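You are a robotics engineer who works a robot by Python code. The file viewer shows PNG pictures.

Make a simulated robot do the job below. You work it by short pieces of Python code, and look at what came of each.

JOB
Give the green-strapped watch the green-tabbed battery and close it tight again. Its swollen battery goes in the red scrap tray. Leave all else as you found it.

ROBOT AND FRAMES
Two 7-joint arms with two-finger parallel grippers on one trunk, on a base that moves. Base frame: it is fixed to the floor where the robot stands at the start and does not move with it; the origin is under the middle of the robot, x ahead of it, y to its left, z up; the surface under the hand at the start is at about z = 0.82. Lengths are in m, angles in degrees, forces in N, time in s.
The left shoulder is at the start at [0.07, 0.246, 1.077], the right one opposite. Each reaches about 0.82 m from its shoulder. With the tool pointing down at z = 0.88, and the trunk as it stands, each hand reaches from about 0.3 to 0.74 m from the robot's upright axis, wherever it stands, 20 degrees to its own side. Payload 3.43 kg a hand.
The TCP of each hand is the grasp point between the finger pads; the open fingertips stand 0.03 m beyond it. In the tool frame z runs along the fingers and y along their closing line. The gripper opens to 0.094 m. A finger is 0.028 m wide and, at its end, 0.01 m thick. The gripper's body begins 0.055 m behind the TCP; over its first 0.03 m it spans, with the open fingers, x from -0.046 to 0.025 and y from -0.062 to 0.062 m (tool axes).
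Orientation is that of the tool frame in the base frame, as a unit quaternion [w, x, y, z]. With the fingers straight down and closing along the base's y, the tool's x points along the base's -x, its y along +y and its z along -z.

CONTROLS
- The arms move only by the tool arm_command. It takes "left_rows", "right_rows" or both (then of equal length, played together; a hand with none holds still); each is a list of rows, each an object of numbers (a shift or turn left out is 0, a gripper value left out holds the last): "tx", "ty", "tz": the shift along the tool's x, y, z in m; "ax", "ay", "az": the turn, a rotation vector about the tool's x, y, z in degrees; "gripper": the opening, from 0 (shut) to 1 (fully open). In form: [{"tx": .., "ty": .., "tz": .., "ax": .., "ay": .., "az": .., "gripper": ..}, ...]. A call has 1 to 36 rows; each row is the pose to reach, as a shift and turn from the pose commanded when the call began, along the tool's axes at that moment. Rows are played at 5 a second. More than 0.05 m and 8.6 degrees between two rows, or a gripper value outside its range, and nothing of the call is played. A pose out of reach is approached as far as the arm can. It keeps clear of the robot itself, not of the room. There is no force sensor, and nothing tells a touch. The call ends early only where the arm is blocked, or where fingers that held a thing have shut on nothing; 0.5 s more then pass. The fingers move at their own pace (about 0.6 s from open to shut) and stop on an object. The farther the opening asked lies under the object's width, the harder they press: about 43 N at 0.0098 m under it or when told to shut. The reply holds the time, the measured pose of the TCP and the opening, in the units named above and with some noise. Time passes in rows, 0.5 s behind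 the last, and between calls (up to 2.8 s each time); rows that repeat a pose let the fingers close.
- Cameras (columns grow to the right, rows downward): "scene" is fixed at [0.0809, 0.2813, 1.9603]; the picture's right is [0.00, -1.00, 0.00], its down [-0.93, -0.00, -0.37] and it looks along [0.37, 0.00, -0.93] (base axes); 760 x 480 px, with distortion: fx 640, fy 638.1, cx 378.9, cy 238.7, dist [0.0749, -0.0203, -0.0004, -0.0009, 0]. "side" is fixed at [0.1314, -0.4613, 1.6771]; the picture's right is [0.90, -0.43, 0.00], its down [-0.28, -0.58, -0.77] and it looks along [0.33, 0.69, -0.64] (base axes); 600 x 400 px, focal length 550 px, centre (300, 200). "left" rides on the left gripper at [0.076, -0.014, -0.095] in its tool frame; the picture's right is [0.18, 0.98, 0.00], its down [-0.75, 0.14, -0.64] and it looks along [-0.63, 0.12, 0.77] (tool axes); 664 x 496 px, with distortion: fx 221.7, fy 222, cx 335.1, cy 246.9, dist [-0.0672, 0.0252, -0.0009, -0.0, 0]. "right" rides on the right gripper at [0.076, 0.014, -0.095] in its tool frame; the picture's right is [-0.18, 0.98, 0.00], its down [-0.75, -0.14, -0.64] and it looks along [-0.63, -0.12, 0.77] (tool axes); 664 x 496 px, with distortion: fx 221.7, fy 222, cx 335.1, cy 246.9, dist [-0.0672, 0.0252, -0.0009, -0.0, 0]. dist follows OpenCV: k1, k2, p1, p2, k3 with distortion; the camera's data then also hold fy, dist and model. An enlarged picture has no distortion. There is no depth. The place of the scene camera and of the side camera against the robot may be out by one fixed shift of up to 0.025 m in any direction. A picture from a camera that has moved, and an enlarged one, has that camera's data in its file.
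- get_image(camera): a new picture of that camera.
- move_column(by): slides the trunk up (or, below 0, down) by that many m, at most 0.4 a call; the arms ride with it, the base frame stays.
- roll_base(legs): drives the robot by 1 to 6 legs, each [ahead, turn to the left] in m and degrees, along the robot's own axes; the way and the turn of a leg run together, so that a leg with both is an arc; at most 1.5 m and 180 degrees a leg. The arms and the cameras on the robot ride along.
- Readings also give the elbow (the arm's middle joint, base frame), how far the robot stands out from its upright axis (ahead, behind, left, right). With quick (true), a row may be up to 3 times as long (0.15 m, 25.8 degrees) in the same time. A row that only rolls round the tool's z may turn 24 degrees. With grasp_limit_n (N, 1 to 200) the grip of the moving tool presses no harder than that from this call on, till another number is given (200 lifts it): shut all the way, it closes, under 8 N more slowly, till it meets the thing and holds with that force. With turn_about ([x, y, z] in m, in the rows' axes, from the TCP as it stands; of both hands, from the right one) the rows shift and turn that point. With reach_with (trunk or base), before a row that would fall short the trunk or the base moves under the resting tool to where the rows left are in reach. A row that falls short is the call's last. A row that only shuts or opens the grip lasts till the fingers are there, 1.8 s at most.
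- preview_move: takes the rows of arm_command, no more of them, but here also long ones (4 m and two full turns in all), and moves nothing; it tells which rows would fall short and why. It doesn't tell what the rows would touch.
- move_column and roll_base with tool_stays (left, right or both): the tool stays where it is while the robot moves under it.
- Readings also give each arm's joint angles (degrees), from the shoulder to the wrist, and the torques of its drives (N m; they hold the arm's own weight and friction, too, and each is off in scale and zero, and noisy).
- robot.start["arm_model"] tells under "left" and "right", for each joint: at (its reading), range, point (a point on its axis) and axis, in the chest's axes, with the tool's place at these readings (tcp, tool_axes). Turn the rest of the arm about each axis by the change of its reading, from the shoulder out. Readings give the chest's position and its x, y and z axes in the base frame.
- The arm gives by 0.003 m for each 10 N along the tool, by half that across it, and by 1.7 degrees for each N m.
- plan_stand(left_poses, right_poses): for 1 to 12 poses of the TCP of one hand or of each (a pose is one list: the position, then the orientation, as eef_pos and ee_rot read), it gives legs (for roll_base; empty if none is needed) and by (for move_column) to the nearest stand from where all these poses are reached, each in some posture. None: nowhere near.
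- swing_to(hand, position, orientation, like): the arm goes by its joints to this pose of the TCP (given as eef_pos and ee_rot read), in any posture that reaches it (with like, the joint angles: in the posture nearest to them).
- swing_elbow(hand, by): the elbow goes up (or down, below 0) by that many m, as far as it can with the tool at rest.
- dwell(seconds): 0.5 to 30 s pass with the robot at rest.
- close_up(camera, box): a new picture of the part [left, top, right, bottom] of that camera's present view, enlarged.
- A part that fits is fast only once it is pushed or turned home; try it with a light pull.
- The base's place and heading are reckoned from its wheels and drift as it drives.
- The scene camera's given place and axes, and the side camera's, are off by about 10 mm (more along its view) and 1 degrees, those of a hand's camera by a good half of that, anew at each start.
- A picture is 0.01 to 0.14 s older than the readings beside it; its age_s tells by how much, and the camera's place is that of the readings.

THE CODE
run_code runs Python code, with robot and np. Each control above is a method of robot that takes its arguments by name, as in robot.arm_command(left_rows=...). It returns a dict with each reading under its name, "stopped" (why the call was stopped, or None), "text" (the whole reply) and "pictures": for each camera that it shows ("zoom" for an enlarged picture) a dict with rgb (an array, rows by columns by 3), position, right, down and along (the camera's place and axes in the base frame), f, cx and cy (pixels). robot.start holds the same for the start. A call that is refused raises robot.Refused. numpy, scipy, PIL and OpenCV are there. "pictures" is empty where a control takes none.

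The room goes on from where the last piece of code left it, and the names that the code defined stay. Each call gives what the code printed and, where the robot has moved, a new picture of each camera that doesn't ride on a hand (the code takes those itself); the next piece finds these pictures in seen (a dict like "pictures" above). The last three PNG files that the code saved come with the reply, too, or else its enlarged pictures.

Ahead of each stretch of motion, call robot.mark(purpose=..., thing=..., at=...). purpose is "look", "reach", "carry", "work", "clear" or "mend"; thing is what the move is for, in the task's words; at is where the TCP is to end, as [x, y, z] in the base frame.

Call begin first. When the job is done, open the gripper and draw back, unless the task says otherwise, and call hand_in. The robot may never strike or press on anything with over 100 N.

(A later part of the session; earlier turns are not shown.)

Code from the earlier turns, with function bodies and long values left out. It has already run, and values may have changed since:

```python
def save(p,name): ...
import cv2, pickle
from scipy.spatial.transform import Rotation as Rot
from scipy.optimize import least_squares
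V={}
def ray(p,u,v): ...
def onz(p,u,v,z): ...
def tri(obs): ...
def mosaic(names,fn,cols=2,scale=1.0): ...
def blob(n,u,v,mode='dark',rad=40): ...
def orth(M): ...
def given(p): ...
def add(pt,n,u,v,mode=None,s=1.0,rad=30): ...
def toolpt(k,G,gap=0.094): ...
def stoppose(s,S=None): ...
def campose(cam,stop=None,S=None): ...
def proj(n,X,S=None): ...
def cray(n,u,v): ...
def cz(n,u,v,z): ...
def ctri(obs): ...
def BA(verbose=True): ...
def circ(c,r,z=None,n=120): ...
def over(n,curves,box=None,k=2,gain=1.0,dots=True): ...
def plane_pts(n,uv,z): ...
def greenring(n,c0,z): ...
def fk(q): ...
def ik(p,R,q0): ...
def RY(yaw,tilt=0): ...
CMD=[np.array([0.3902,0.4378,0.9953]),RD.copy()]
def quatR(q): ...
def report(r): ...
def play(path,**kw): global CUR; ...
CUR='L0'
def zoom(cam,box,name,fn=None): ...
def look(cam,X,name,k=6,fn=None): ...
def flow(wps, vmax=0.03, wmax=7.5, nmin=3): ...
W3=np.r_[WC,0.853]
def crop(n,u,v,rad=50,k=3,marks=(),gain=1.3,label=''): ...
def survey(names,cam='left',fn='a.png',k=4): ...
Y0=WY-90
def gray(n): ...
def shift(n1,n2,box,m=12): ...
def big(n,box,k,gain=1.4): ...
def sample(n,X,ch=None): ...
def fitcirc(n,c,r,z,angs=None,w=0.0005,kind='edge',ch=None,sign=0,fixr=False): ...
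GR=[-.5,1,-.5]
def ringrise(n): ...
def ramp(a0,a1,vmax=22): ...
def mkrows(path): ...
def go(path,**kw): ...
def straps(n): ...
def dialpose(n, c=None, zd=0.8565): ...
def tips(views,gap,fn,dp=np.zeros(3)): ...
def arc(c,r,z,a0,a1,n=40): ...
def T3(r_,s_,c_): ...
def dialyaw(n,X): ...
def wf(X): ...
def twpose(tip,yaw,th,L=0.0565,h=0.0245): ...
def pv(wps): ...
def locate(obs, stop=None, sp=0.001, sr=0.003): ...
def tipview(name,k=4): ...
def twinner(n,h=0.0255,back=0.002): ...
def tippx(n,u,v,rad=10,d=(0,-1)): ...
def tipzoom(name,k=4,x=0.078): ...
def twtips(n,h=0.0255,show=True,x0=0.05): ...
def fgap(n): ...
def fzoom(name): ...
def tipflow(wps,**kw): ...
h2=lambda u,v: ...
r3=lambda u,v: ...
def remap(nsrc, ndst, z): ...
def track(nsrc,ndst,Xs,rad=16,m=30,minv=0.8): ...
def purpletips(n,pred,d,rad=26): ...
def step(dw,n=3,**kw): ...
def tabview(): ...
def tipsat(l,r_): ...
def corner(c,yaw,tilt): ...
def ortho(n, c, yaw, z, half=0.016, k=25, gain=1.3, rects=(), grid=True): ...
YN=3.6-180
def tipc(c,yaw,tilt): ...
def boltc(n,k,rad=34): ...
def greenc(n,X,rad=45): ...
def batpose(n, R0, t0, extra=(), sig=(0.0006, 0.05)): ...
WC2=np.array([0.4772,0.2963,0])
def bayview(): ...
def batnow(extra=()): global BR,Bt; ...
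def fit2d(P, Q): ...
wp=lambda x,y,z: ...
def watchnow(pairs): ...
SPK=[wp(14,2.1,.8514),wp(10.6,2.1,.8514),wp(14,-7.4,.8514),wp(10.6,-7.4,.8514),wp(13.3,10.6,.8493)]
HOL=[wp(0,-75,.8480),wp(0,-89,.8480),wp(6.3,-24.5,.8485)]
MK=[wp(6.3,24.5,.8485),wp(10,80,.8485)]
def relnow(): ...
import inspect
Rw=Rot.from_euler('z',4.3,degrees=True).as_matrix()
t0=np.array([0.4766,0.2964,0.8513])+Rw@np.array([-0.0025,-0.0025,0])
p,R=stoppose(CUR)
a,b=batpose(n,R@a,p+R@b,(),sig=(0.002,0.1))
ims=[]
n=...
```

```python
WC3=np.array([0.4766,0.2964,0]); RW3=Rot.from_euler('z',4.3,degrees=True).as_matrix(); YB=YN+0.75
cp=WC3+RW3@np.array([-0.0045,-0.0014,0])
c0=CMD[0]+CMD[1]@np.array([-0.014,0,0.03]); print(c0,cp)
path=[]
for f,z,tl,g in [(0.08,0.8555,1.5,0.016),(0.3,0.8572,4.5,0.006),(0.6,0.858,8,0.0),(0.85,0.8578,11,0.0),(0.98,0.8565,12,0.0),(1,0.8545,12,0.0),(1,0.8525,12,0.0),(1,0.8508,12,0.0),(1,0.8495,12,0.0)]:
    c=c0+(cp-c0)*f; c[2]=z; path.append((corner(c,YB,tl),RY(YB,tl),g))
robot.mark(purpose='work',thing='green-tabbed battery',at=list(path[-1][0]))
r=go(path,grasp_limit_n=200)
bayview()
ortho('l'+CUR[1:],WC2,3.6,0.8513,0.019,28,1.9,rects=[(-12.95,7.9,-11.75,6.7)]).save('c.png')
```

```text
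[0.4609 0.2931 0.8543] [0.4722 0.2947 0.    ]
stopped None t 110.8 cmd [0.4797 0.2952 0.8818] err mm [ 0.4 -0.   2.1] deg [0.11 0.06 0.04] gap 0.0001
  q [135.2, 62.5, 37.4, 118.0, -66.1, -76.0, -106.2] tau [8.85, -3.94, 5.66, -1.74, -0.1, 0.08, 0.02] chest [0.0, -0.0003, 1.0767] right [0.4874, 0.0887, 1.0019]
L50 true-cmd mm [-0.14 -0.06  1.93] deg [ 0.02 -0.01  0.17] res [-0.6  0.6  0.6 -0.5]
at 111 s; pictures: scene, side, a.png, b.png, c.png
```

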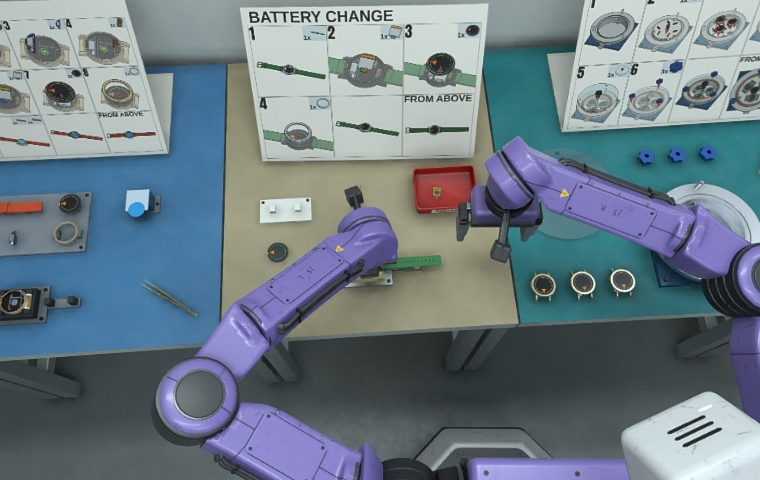

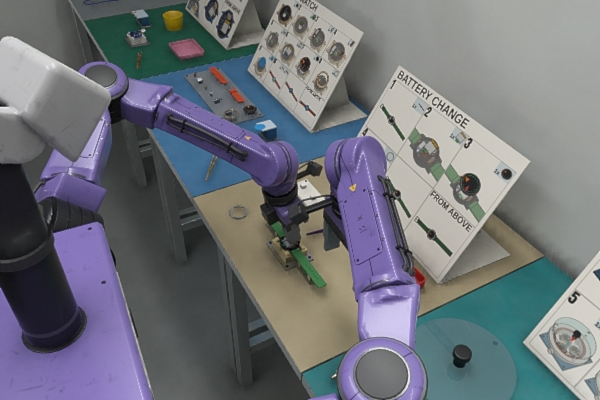

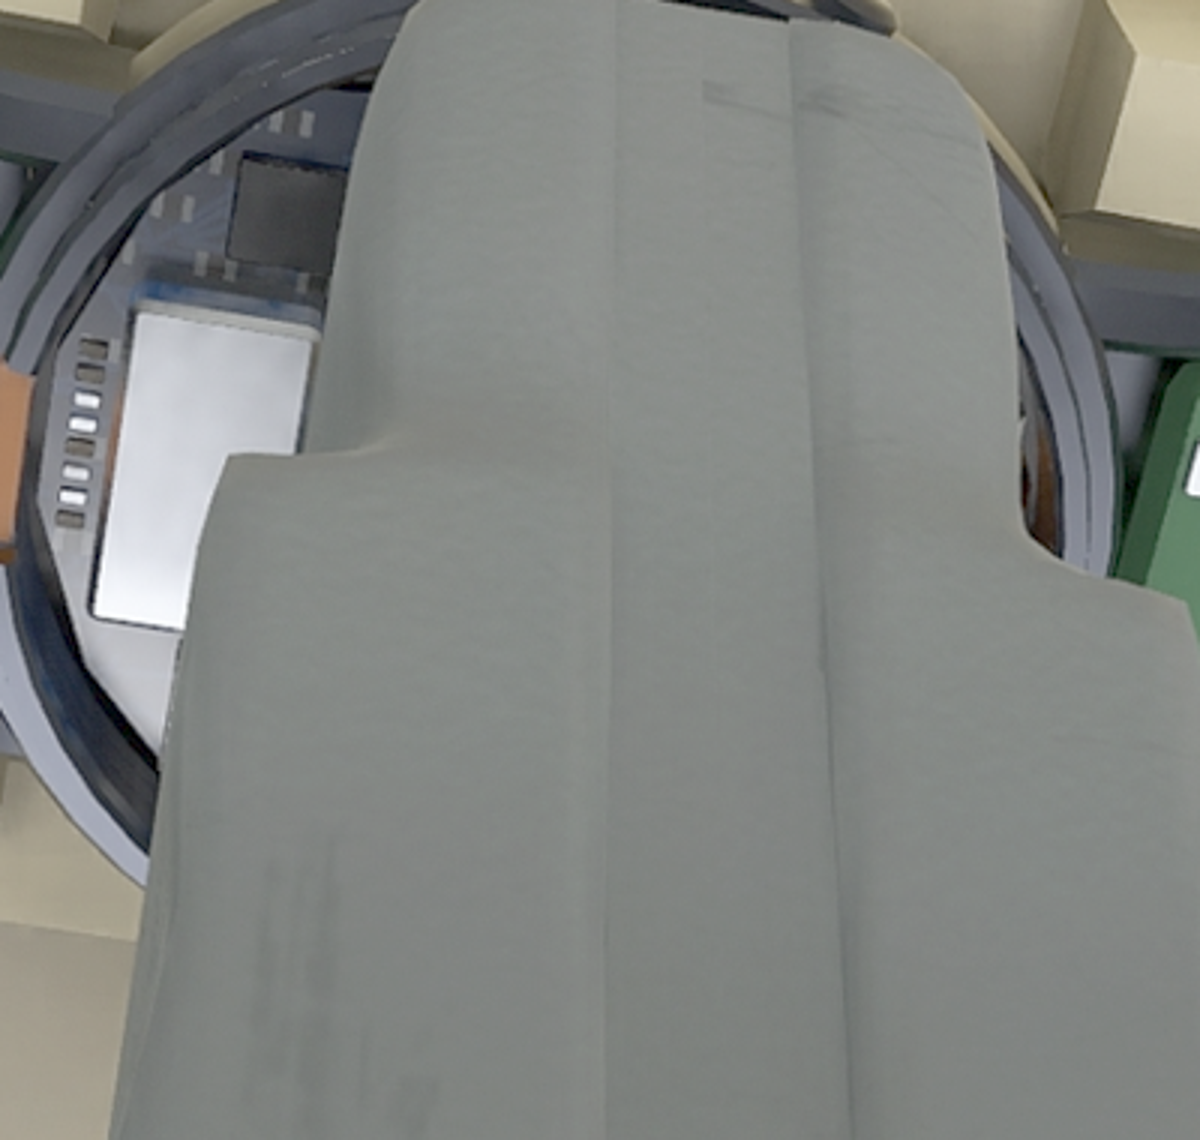

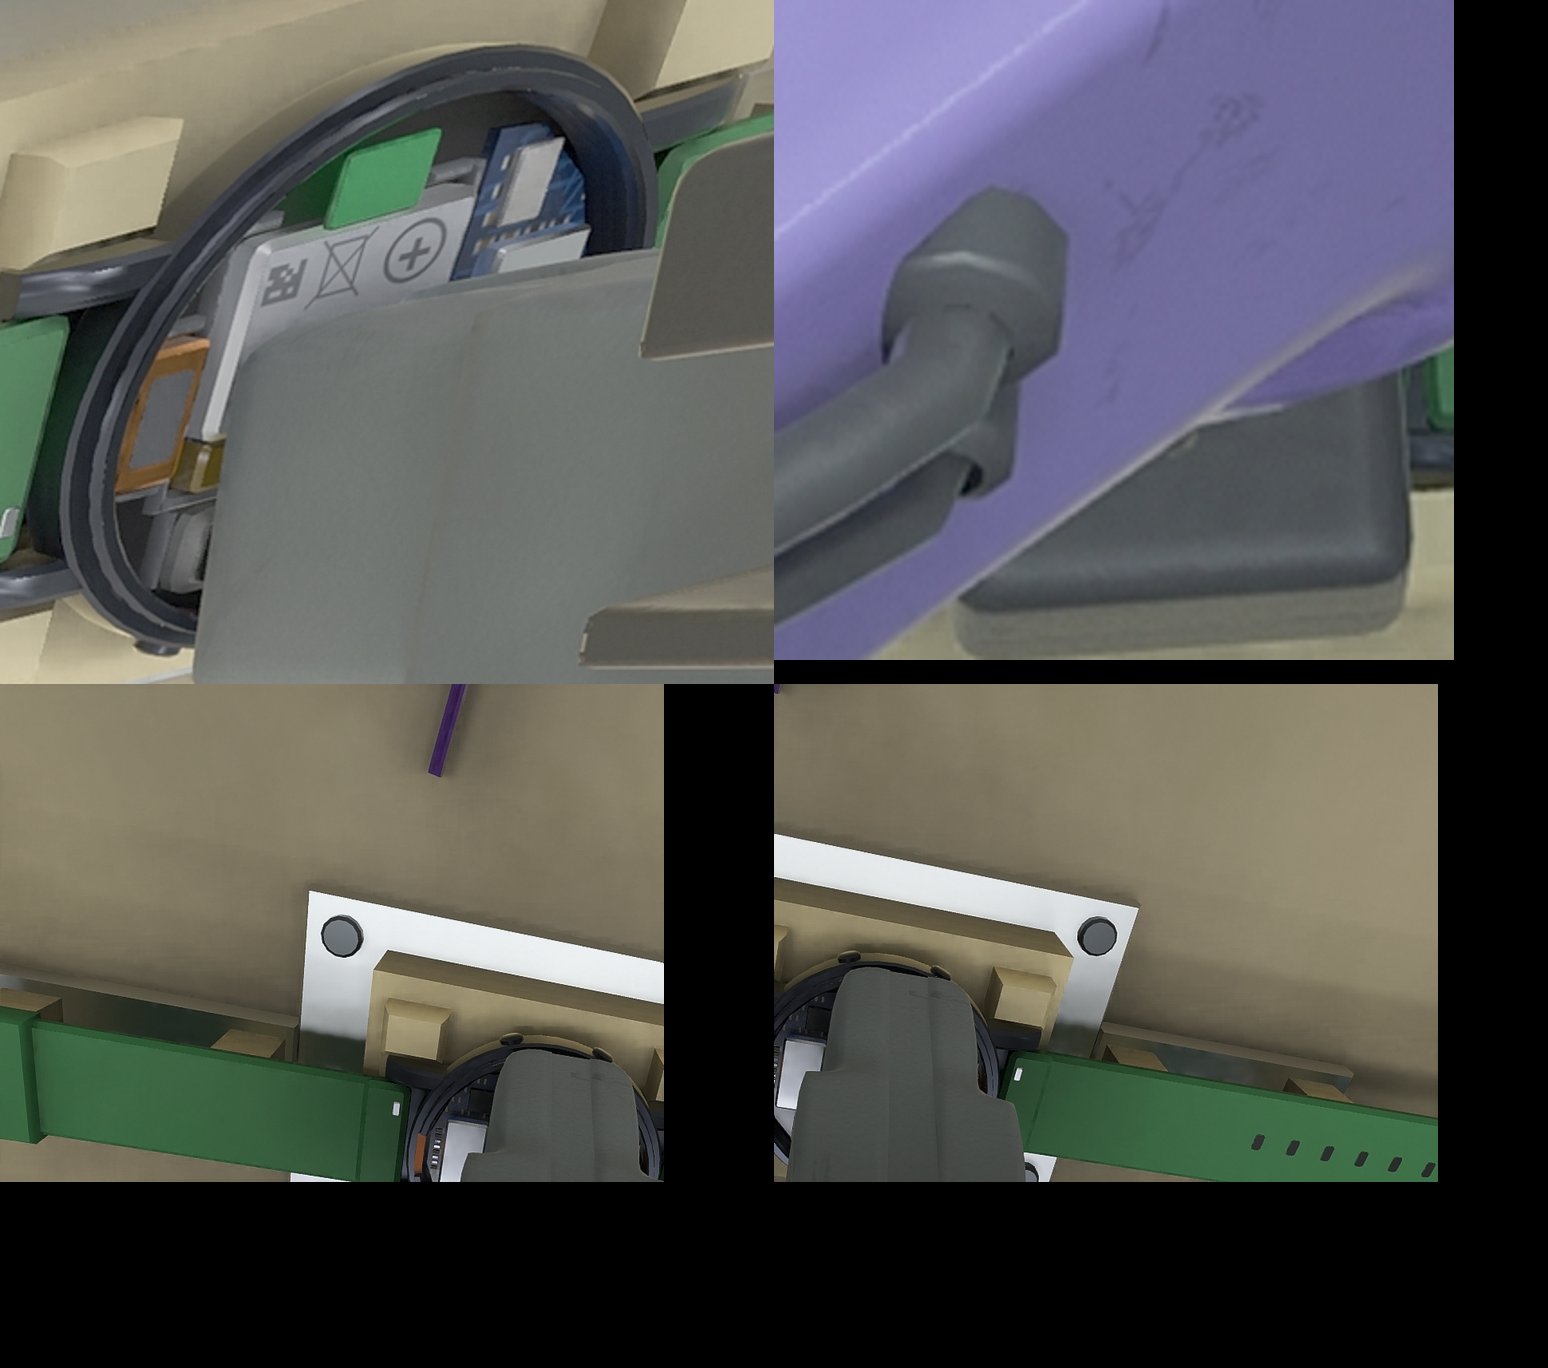

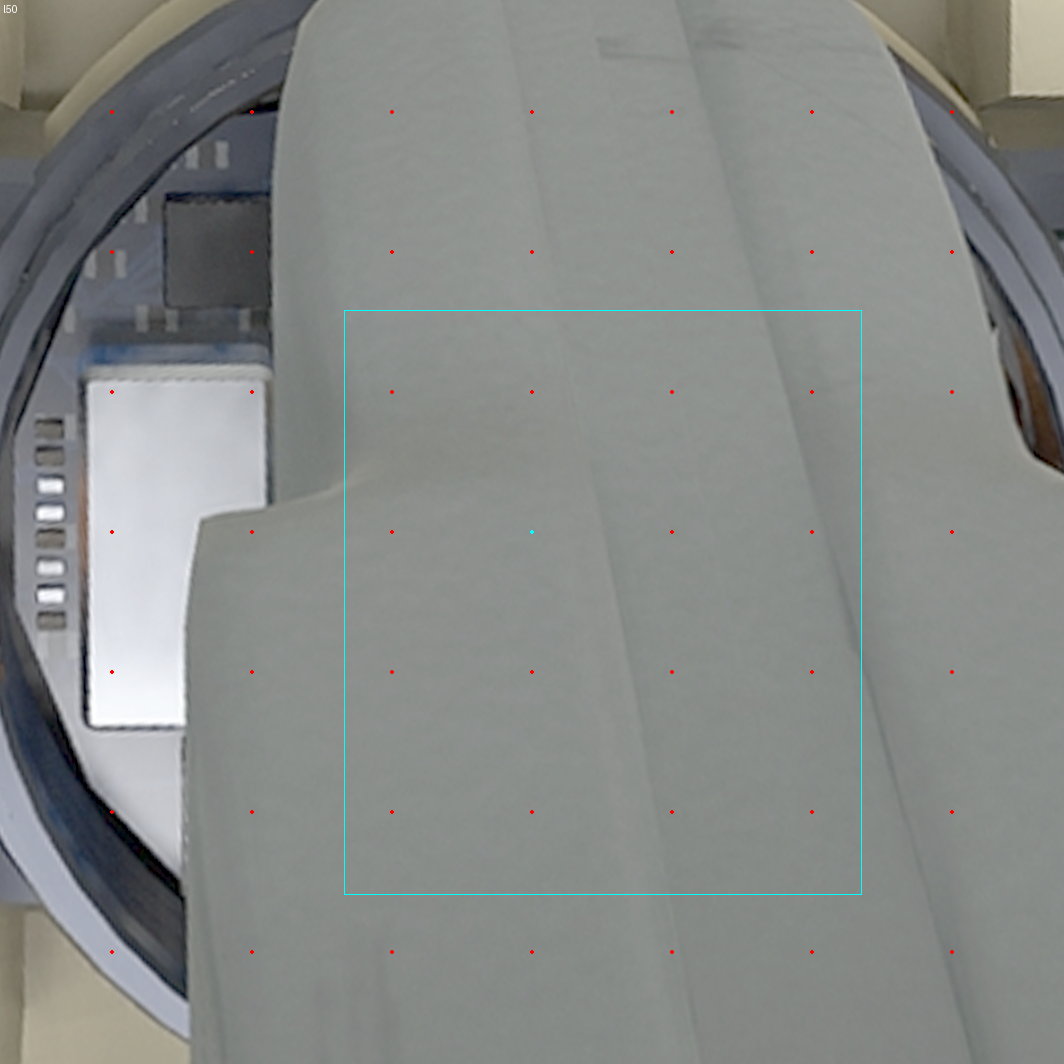

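```python
mosaic([big(n,(290,80,470,200),4.2,1.6) for n in ['r18_6','r49','r50']],'a.png',2)
for a,b in [('r49','r50')]:
    print('tab',shift(a,b,(345,105,382,140),10)); print('chip',shift(a,b,(398,108,445,165),10))
from scipy import ndimage as ndi
def eshift(a,b,box,m=14):
    E=lambda n: sum(ndi.gaussian_gradient_magnitude(V[n]['rgb'][...,c].astype(np.float32),0.9) for c in range(3))**0.7
    l,t,r_,bt=box; A=cv2.resize(E(a)[t:bt,l:r_],None,fx=8,fy=8,interpolation=cv2.INTER_CUBIC); B=cv2.resize(E(b)[t-m:bt+m,l-m:r_+m],None,fx=8,fy=8,interpolation=cv2.INTER_CUBIC)
    _,val,_,p=cv2.minMaxLoc(cv2.matchTemplate(B,A,cv2.TM_CCOEFF_NORMED)); return np.array(p)/8-m,round(val,2)
for a,b in [('r50','r49'),('r50','r18_6')]:
    print(a,b,'tab',eshift(a,b,(308,105,382,150)),'chip',eshift(a,b,(398,108,445,165)))
X=WC3+RW3@np.array([-0.016,0,0.852]); print([ (proj('r50',X+d)-proj('r50',X)).round(2) for d in 0.001*RW3.T])
```

```text
tab (array([-1.6,  1.2]), 0.99)
chip (array([-1.2,  1.6]), 0.9)
r50 r49 tab (array([ 1.5 , -1.25]), 0.95) chip (array([ 1.5  , -1.625]), 0.83)
r50 r18_6 tab (array([ 8.375, -0.375]), 0.75) chip (array([ 8.625, -0.625]), 0.95)
[array([-2.59,  8.19]), array([ 7.61, -2.16]), array([5.26, 0.35])]
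at 111 s; pictures: a.png
```

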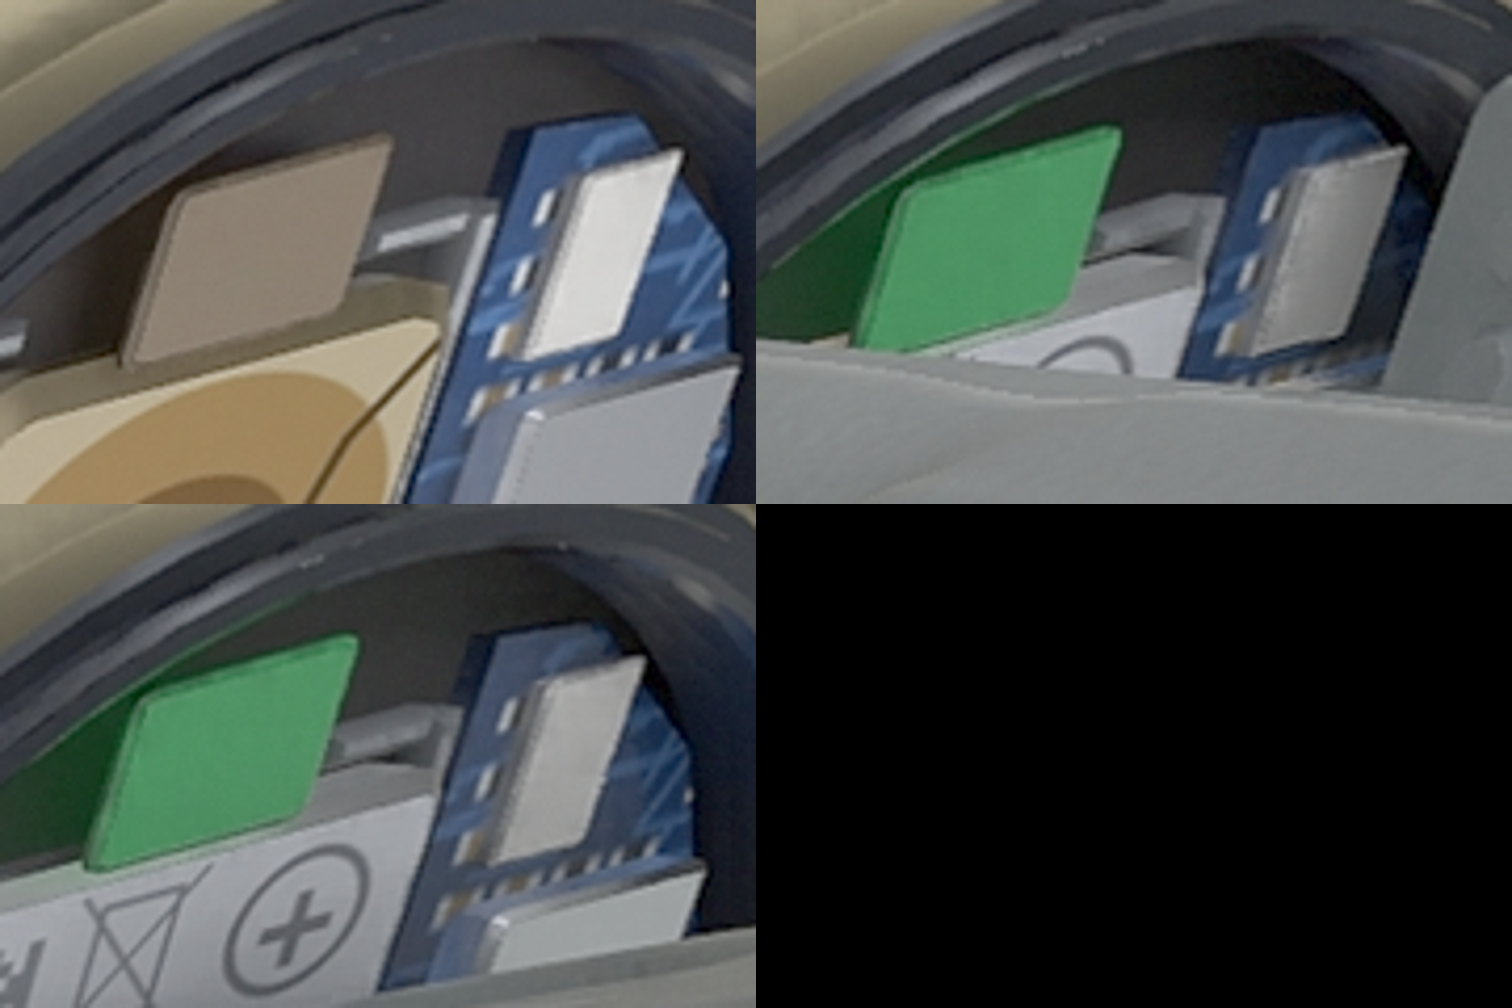

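```python
D0=np.array([0.5103,0.4653,0.8245])
look('scene',D0,'c50d',6); cc,rg,e=fitcirc('c50d',D0,0.0147,D0[2],w=0.002,kind='peak',ch=GR); print(cc,rg,e, dialyaw('c50d',np.r_[cc,D0[2]]))
p=CMD[0]
path=flow([[p[0],p[1],p[2],YB,12,0.0],[p[0]+0.001,p[1]+0.004,0.903,YB+6,10,0.006],[0.497,0.39,0.912,YB+52,3,0.04],[cc[0]-0.001,cc[1]-0.005,0.882,Y0-4,0,0.054],[cc[0],cc[1],0.8514,Y0,0,0.054]],vmax=0.03,wmax=7.5)
print(len(path)); 
for q in path: print(q[0].round(3),round(q[2],3))
robot.mark(purpose='reach',thing='display of the green-strapped watch',at=list(path[-1][0]))
r=go(path)
i=CUR[1:]; look('left',D0,'l'+i,4); look('scene',W3,'c%sw'%i,6); look('right',W3,'r%sw'%i,6); look('side',W3,'s%sw'%i,6)
X=dialpose('l'+i,cc,D0[2]); print(dialyaw('l'+i,stoppose(CUR)[0]+X))
big('l'+i,(0,0,664,496),1.8,1.5).save('a.png')
mosaic([ortho(n%i,WC3,4.3,0.8519,0.024,12,1.6) for n in ['c%sw','r%sw','s%sw']],'b.png',3)
```

```text
[0.5103 0.4653] 0.014702605967815467 6.530255676127222e-06 4.765858361560311
20
[0.48  0.295 0.883] 0.0
[0.48  0.296 0.888] 0.001
[0.48  0.297 0.896] 0.003
[0.481 0.299 0.903] 0.006
[0.482 0.305 0.905] 0.01
[0.484 0.316 0.908] 0.016
[0.487 0.331 0.909] 0.022
[0.49  0.348 0.911] 0.028
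[0.493 0.365 0.912] 0.033
[0.496 0.382 0.912] 0.038
[0.498 0.397 0.912] 0.042
[0.501 0.413 0.909] 0.045
[0.504 0.43  0.904] 0.049
[0.507 0.445 0.897] 0.052
[0.509 0.456 0.888] 0.054
[0.509 0.461 0.879] 0.054
[0.51  0.464 0.869] 0.054
[0.51  0.465 0.859] 0.054
[0.51  0.465 0.853] 0.054
[0.51  0.465 0.851] 0.054
stopped None t 115.4 cmd [0.5103 0.4653 0.8514] err mm [0.7 0.2 0. ] deg [-0.16 -0.17  0.13] gap 0.0547
  q [135.4, 59.5, 21.7, 87.6, -43.5, -77.4, -55.0] tau [11.15, -6.08, 5.97, -3.03, -0.04, 0.05, 0.11] chest [-0.0, -0.0006, 1.0765] right [0.4877, 0.0888, 1.0016]
l51 dial in tool [ 0.12  0.26 27.65] tool true [0.51   0.4652 0.8521]
4.649276632402798
at 115 s; pictures: scene, side, a.png, b.png
```

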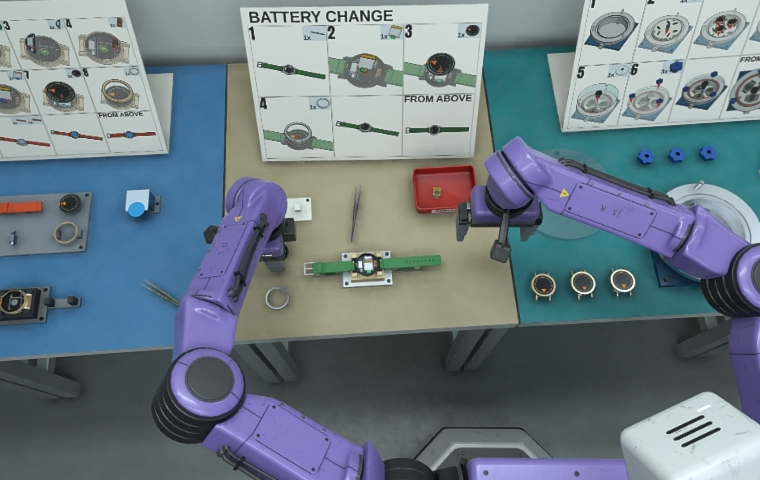

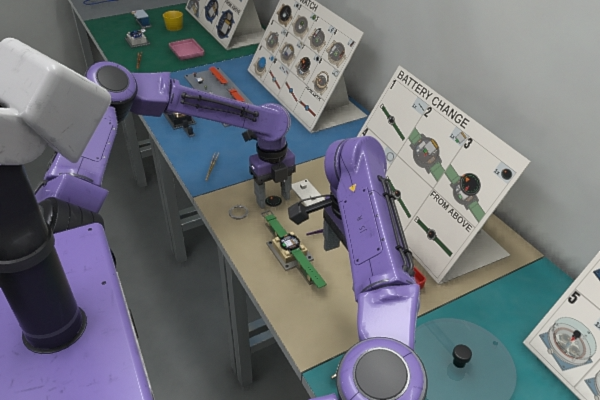

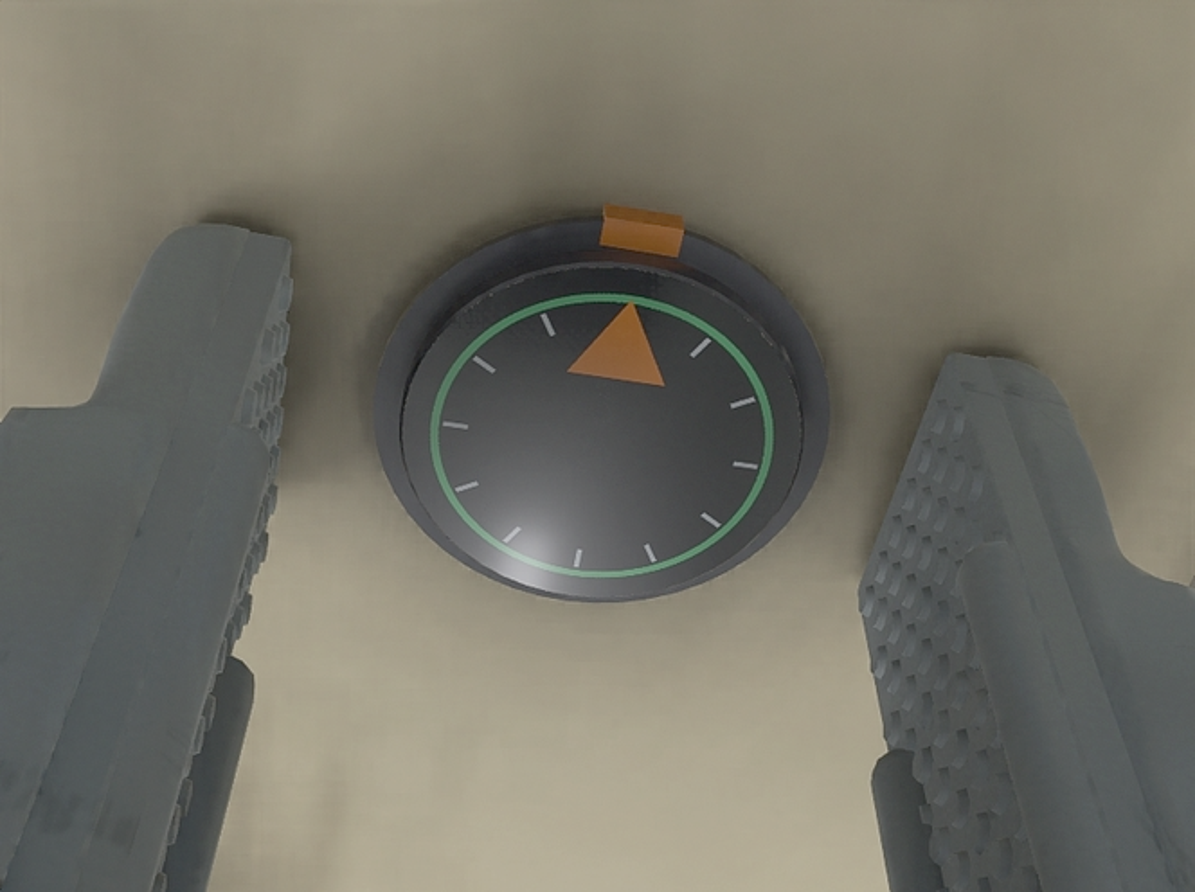

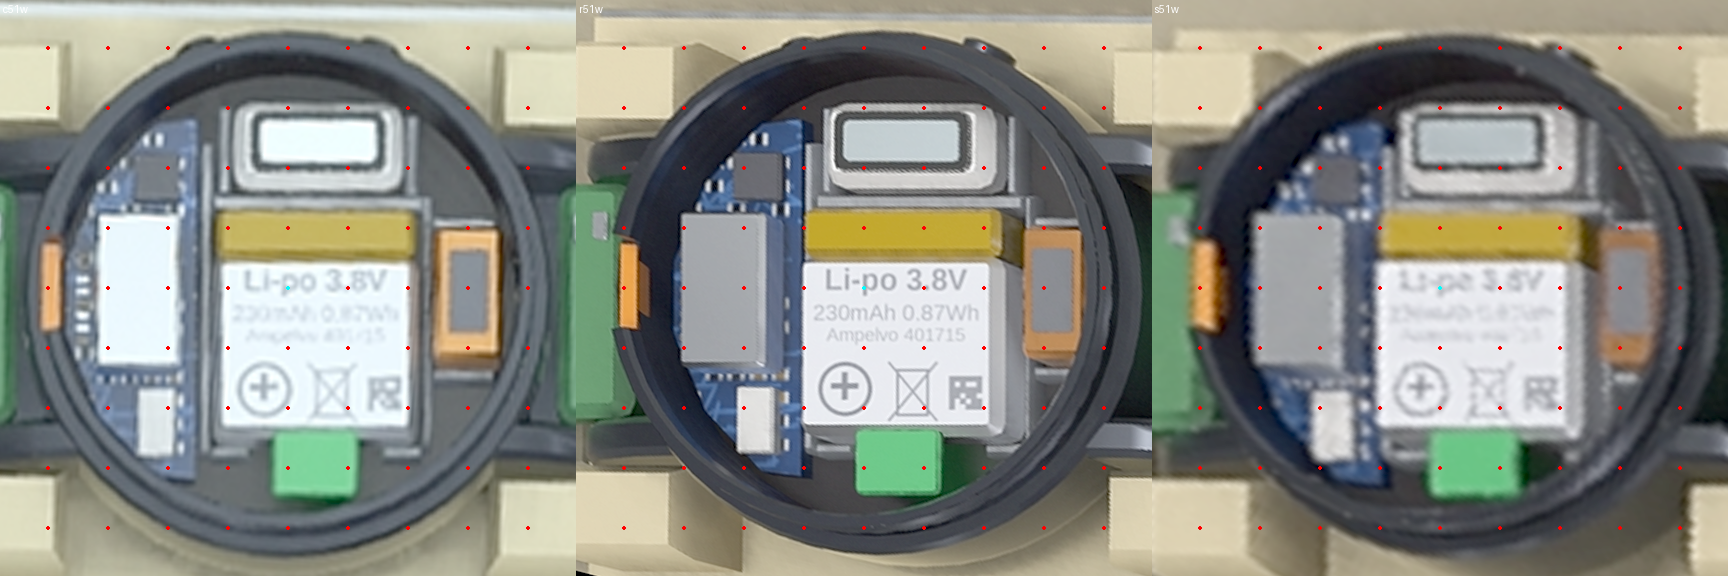

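```python
look('left',D0,'l51z',6); look('side',D0,'s51d',6); look('right',D0,'r51d',6)
c,yaw=watchnow([('c34w','c51w',SPK+HOL+MK)]); WC4=c.copy(); WY4=yaw
big('l51z',(140,60,540,420),3,2.2).save('a.png')
big('r51w',(140,40,540,420),3,2.2).save('b.png')
mosaic([big('r51d',(230,150,440,350),3.5,1.8),big('s51d',(240,130,360,260),5,1.8)],'c.png')
```

```text
res mm [-0.05  0.01 -0.05 -0.02  0.04  0.01  0.04 -0.02  0.04 -0.    0.01  0.   -0.02  0.02 -0.05  0.03  0.07  0.01 -0.03 -0.04]
watch [0.4767 0.2965 0.    ] 4.13
at 115 s; pictures: a.png, b.png, c.png
```

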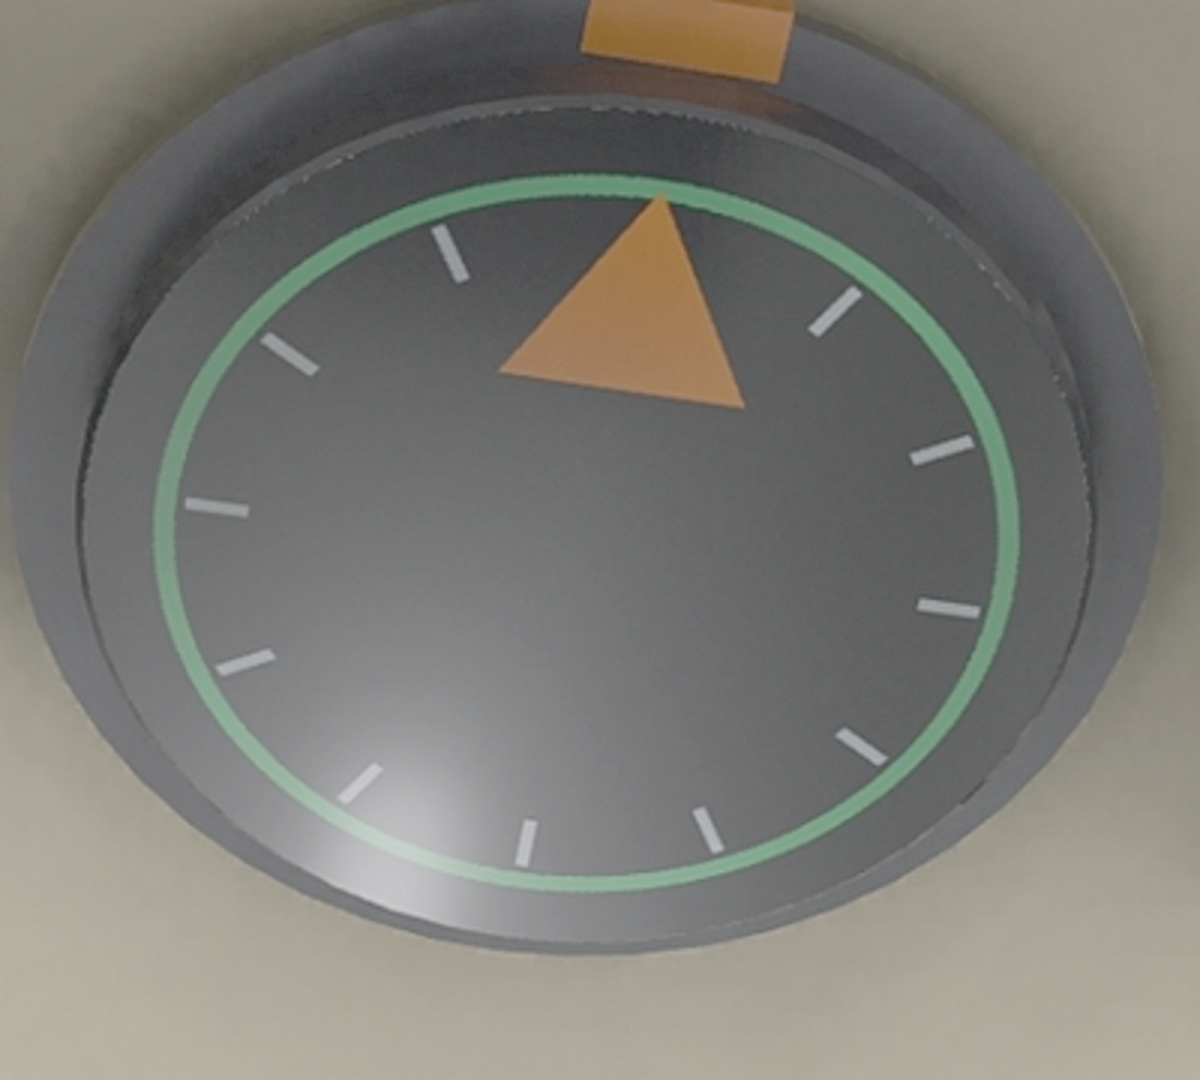

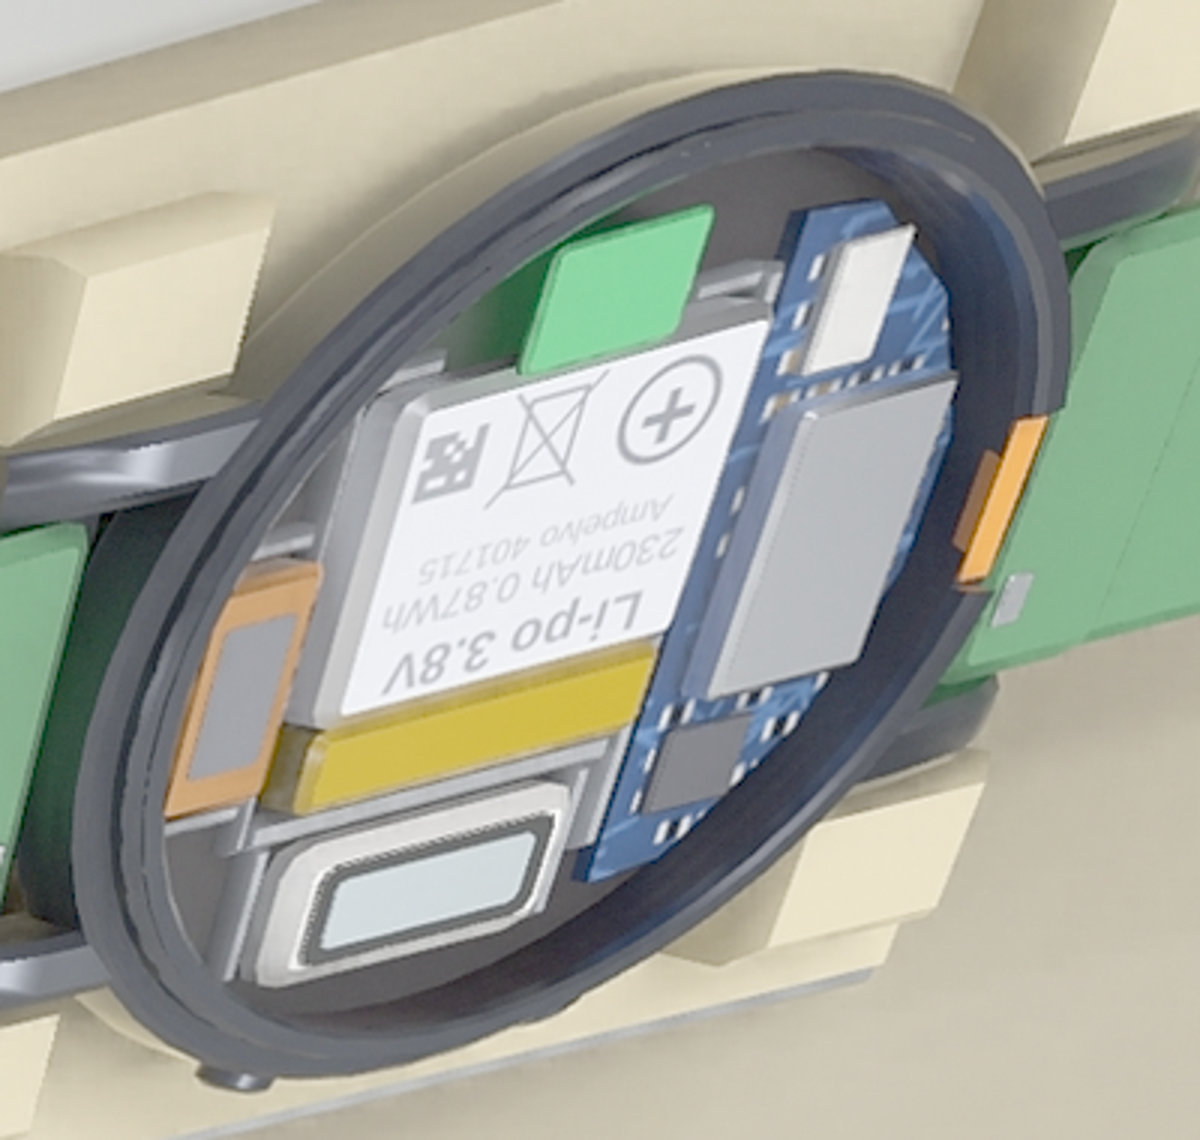

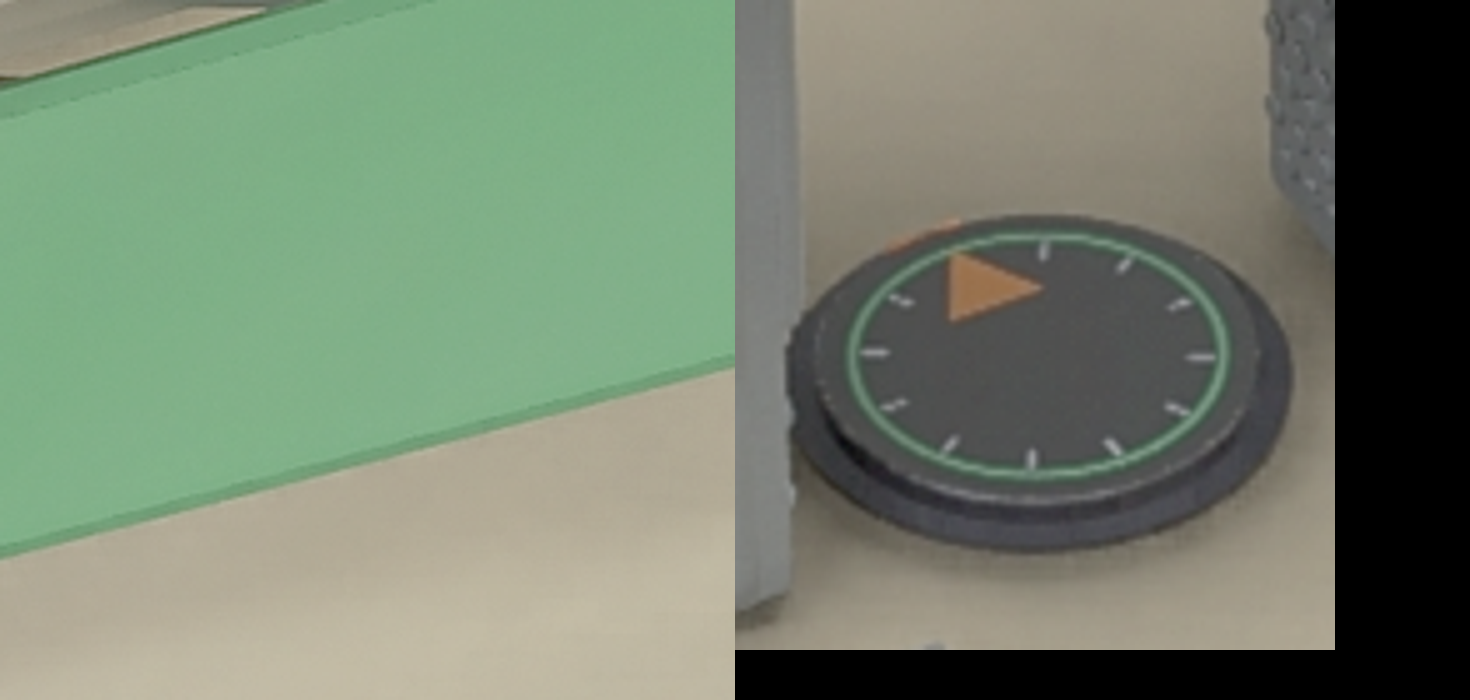

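```python
pg=CMD[0]+[0,0,0.0005]
robot.mark(purpose='reach',thing='display of the green-strapped watch',at=list(pg))
r=go([(pg,CMD[1],0.049),(pg,CMD[1],0.0)],grasp_limit_n=10)
i=CUR[1:]; look('left',D0,'l'+i,4); look('side',D0,'s%sd'%i,6)
X=dialpose('l'+i,cc,D0[2]); print(dialyaw('l'+i,stoppose(CUR)[0]+X))
big('l'+i,(120,60,560,400),2.7,1.7).save('a.png'); big('s%sd'%i,(220,100,380,260),5,1.8).save('b.png')
```

```text
stopped None t 116.9 cmd [0.5103 0.4653 0.8519] err mm [ 1.7  1.  -1.7] deg [-0.24 -0.09  0.13] gap 0.0396
  q [135.1, 59.5, 21.8, 87.2, -43.3, -77.4, -55.2] tau [11.64, -6.07, 5.94, -3.21, -0.02, -0.01, 0.1] chest [-0.0, -0.0005, 1.0765] right [0.4877, 0.0889, 1.0016]
l52 dial in tool [ 0.01 -0.06 26.63] tool true [0.5103 0.4653 0.8511]
10.278409586041102
at 117 s; pictures: scene, side, a.png, b.png
```

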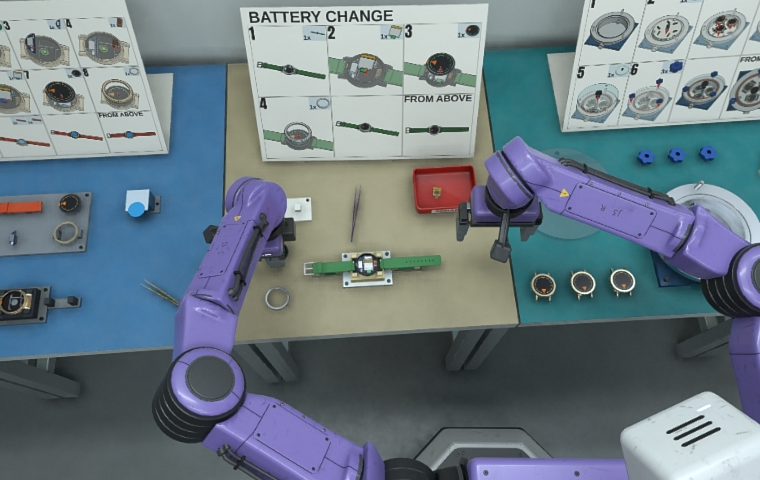

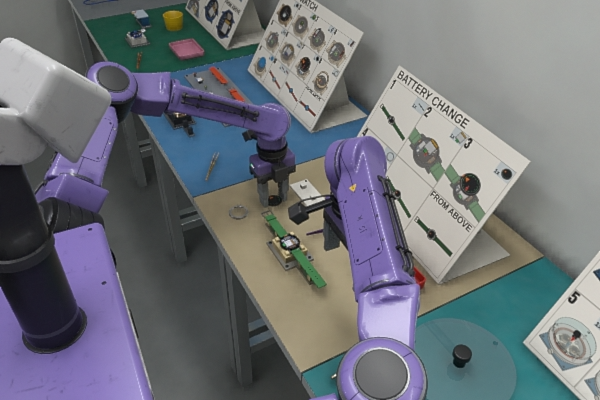

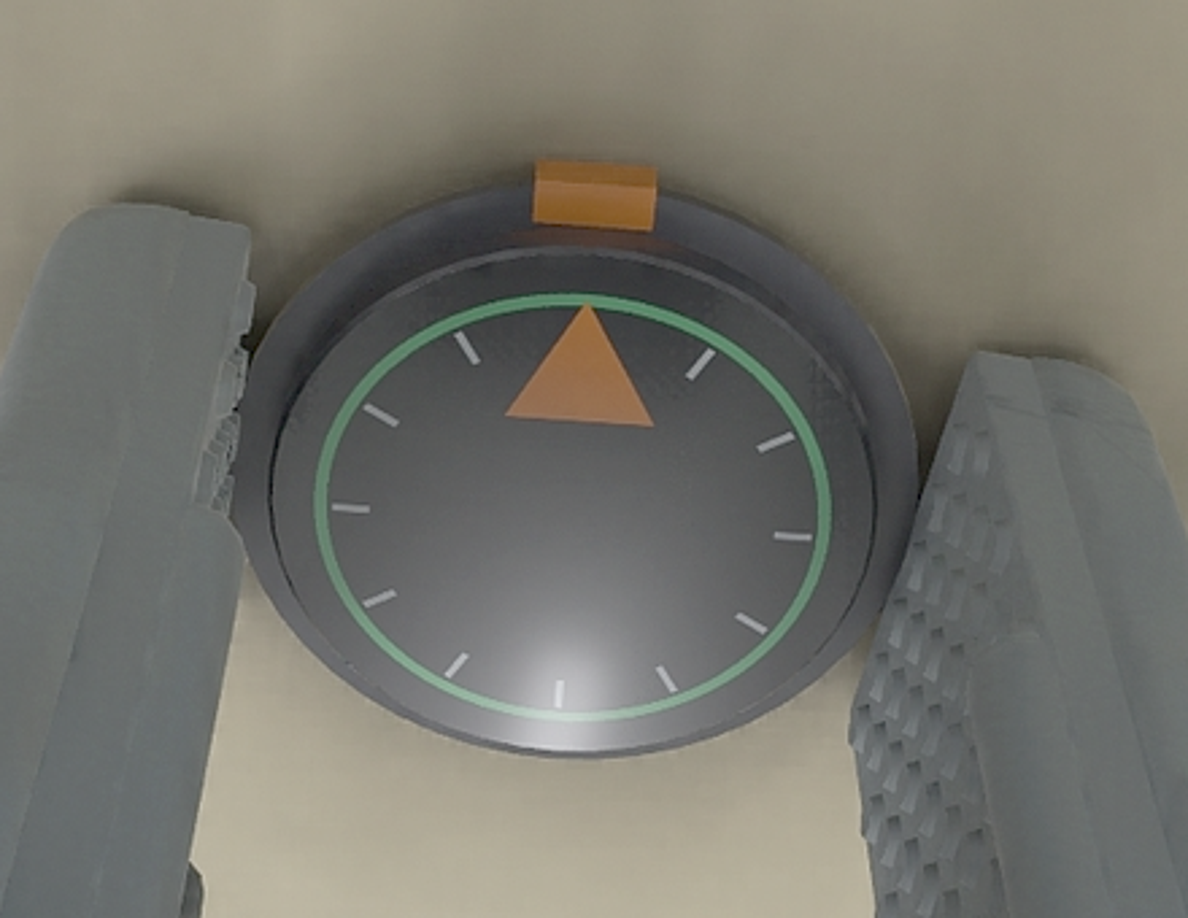

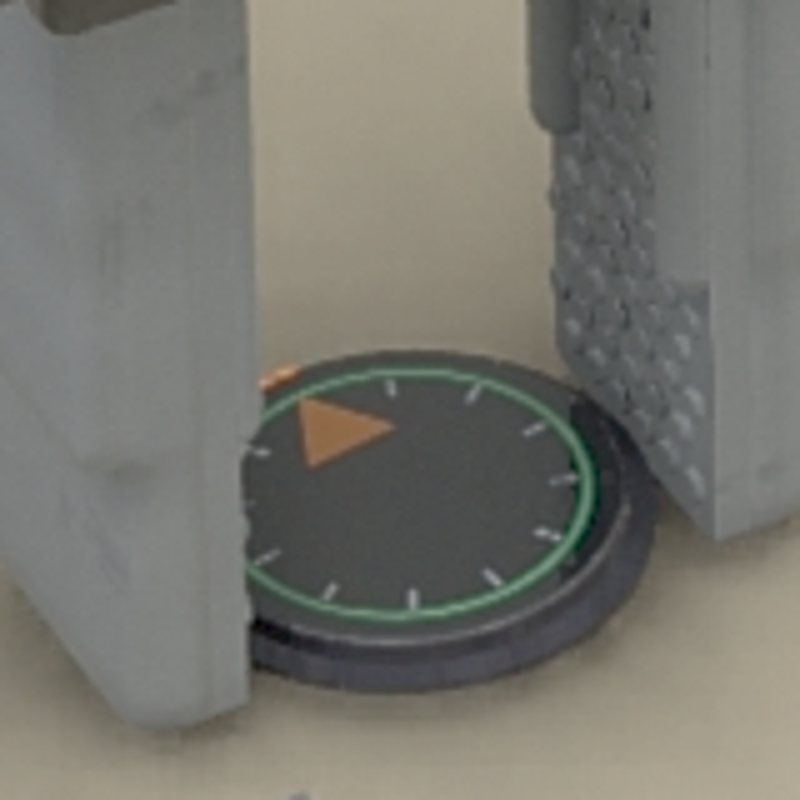

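```python
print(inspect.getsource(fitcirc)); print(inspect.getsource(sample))
def greenpts(n,X,Rd=np.eye(3)):
    a=np.radians(np.arange(0,360,4)); rr=0.014715+np.linspace(-0.0015,0.0015,61); out=[]
    for t in a:
        P=X+(Rd@np.array([np.cos(t),np.sin(t),0]))*rr[:,None]; s=sample(n,P,GR); s=s-np.median(s)
        if s.max()<8: continue
        w=np.clip(s-0.4*s.max(),0,None); out.append(proj(n,(P*w[:,None]).sum(0)/w.sum()))
    return np.array(out)
def tickpts(n,X,yaw):
    out=[]
    for k in range(12):
        if k==3: continue
        t=np.radians(yaw+30*k); e=np.array([np.cos(t),np.sin(t),0]); f=np.array([-e[1],e[0],0])
        A,B=np.meshgrid(np.linspace(0.0112,0.0141,59),np.linspace(-0.0009,0.0009,37)); P=X+A.reshape(-1,1)*e+B.reshape(-1,1)*f
        s=sample(n,P,[0,0,1]).reshape(A.shape); s=s-(s[:3].mean(0)*np.linspace(1,0,37)[:,None]+s[-3:].mean(0)*np.linspace(0,1,37)[:,None]); w=np.clip(s/np.percentile(s,93),0.3,0.6).ravel()-0.3
        out.append((k,proj(n,(P*w[:,None]).sum(0)/w.sum())))
    return out
def dial6(n):
    p,R=stoppose(V[n]['stop']); X=p+dialpose(n); y=dialyaw(n,X); G=greenpts(n,X); T=tickpts(n,X,y); o=campose('left',V[n]['stop'])[0]
    Dg=np.array([cz(n,u,v,X[2]) for u,v in G])-o; Dt=np.array([cz(n,q[0],q[1],X[2]) for k,q in T])-o; ks=np.radians([30*k for k,q in T])
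    def res(x):
        Rd=Rot.from_euler('ZYX',[y+x[3],x[4],x[5]],degrees=True).as_matrix(); c=X+x[:3]/1000; nz=Rd[:,2]
        f=lambda D:((o+D*(((c-o)@nz)/(D@nz))[:,None]-c)@Rd)[:,:2]*1000
        g=f(Dg); t=f(Dt)
        return np.r_[np.linalg.norm(g,axis=1)-14.715,2*(t[:,1]*np.cos(ks)-t[:,0]*np.sin(ks)),0.7*(np.linalg.norm(t,axis=1)-x[6])]
    s=least_squares(res,[0,0,0,0,0,0,12.7],loss='soft_l1',f_scale=0.03); x=s.x; c=X+x[:3]/1000
    print(n,'centre',c,'in tool',(R.T@(c-p)*1000).round(2),'yaw,pitch,roll',np.round([y+x[3],x[4],x[5]],2),'rms',s.fun.std().round(3))
    return c,y+x[3],x[4],x[5]
dial6('l51'); dial6('l51z'); dial6('l52'); look('left',D0,'l52z',6); dial6('l52z')
```

```text
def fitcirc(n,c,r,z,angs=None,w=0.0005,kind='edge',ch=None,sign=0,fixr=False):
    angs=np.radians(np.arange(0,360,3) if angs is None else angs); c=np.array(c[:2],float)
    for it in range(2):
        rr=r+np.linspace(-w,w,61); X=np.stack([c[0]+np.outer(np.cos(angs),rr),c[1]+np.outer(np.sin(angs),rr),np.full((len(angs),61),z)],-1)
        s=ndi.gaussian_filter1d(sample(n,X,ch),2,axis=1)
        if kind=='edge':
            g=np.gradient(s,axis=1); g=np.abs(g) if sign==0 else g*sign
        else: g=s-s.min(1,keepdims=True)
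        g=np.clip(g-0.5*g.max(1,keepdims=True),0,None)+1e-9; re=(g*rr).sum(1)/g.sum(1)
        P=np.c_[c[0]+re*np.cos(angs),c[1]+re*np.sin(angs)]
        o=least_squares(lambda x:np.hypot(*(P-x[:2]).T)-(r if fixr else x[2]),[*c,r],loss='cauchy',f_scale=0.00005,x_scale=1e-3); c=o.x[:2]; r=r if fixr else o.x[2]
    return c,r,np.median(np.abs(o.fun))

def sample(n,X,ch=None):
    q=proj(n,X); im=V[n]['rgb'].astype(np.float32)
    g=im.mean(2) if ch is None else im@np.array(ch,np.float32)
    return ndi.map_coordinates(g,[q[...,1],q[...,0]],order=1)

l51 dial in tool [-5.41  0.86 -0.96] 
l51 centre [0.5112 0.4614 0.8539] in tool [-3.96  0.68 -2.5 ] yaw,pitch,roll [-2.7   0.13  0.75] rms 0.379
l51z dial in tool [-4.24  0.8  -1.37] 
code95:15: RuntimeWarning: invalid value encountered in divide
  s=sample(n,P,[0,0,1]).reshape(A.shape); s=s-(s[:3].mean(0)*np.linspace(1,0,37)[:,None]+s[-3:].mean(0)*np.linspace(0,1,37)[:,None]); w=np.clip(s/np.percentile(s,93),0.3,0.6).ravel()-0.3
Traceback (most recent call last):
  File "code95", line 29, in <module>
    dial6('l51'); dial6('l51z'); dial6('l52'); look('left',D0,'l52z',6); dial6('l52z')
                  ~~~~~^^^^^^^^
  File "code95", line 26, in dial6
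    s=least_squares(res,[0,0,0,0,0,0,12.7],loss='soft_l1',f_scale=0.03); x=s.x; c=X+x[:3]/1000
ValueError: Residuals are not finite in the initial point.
at 117 s; pictures: none, as the robot has not moved
```

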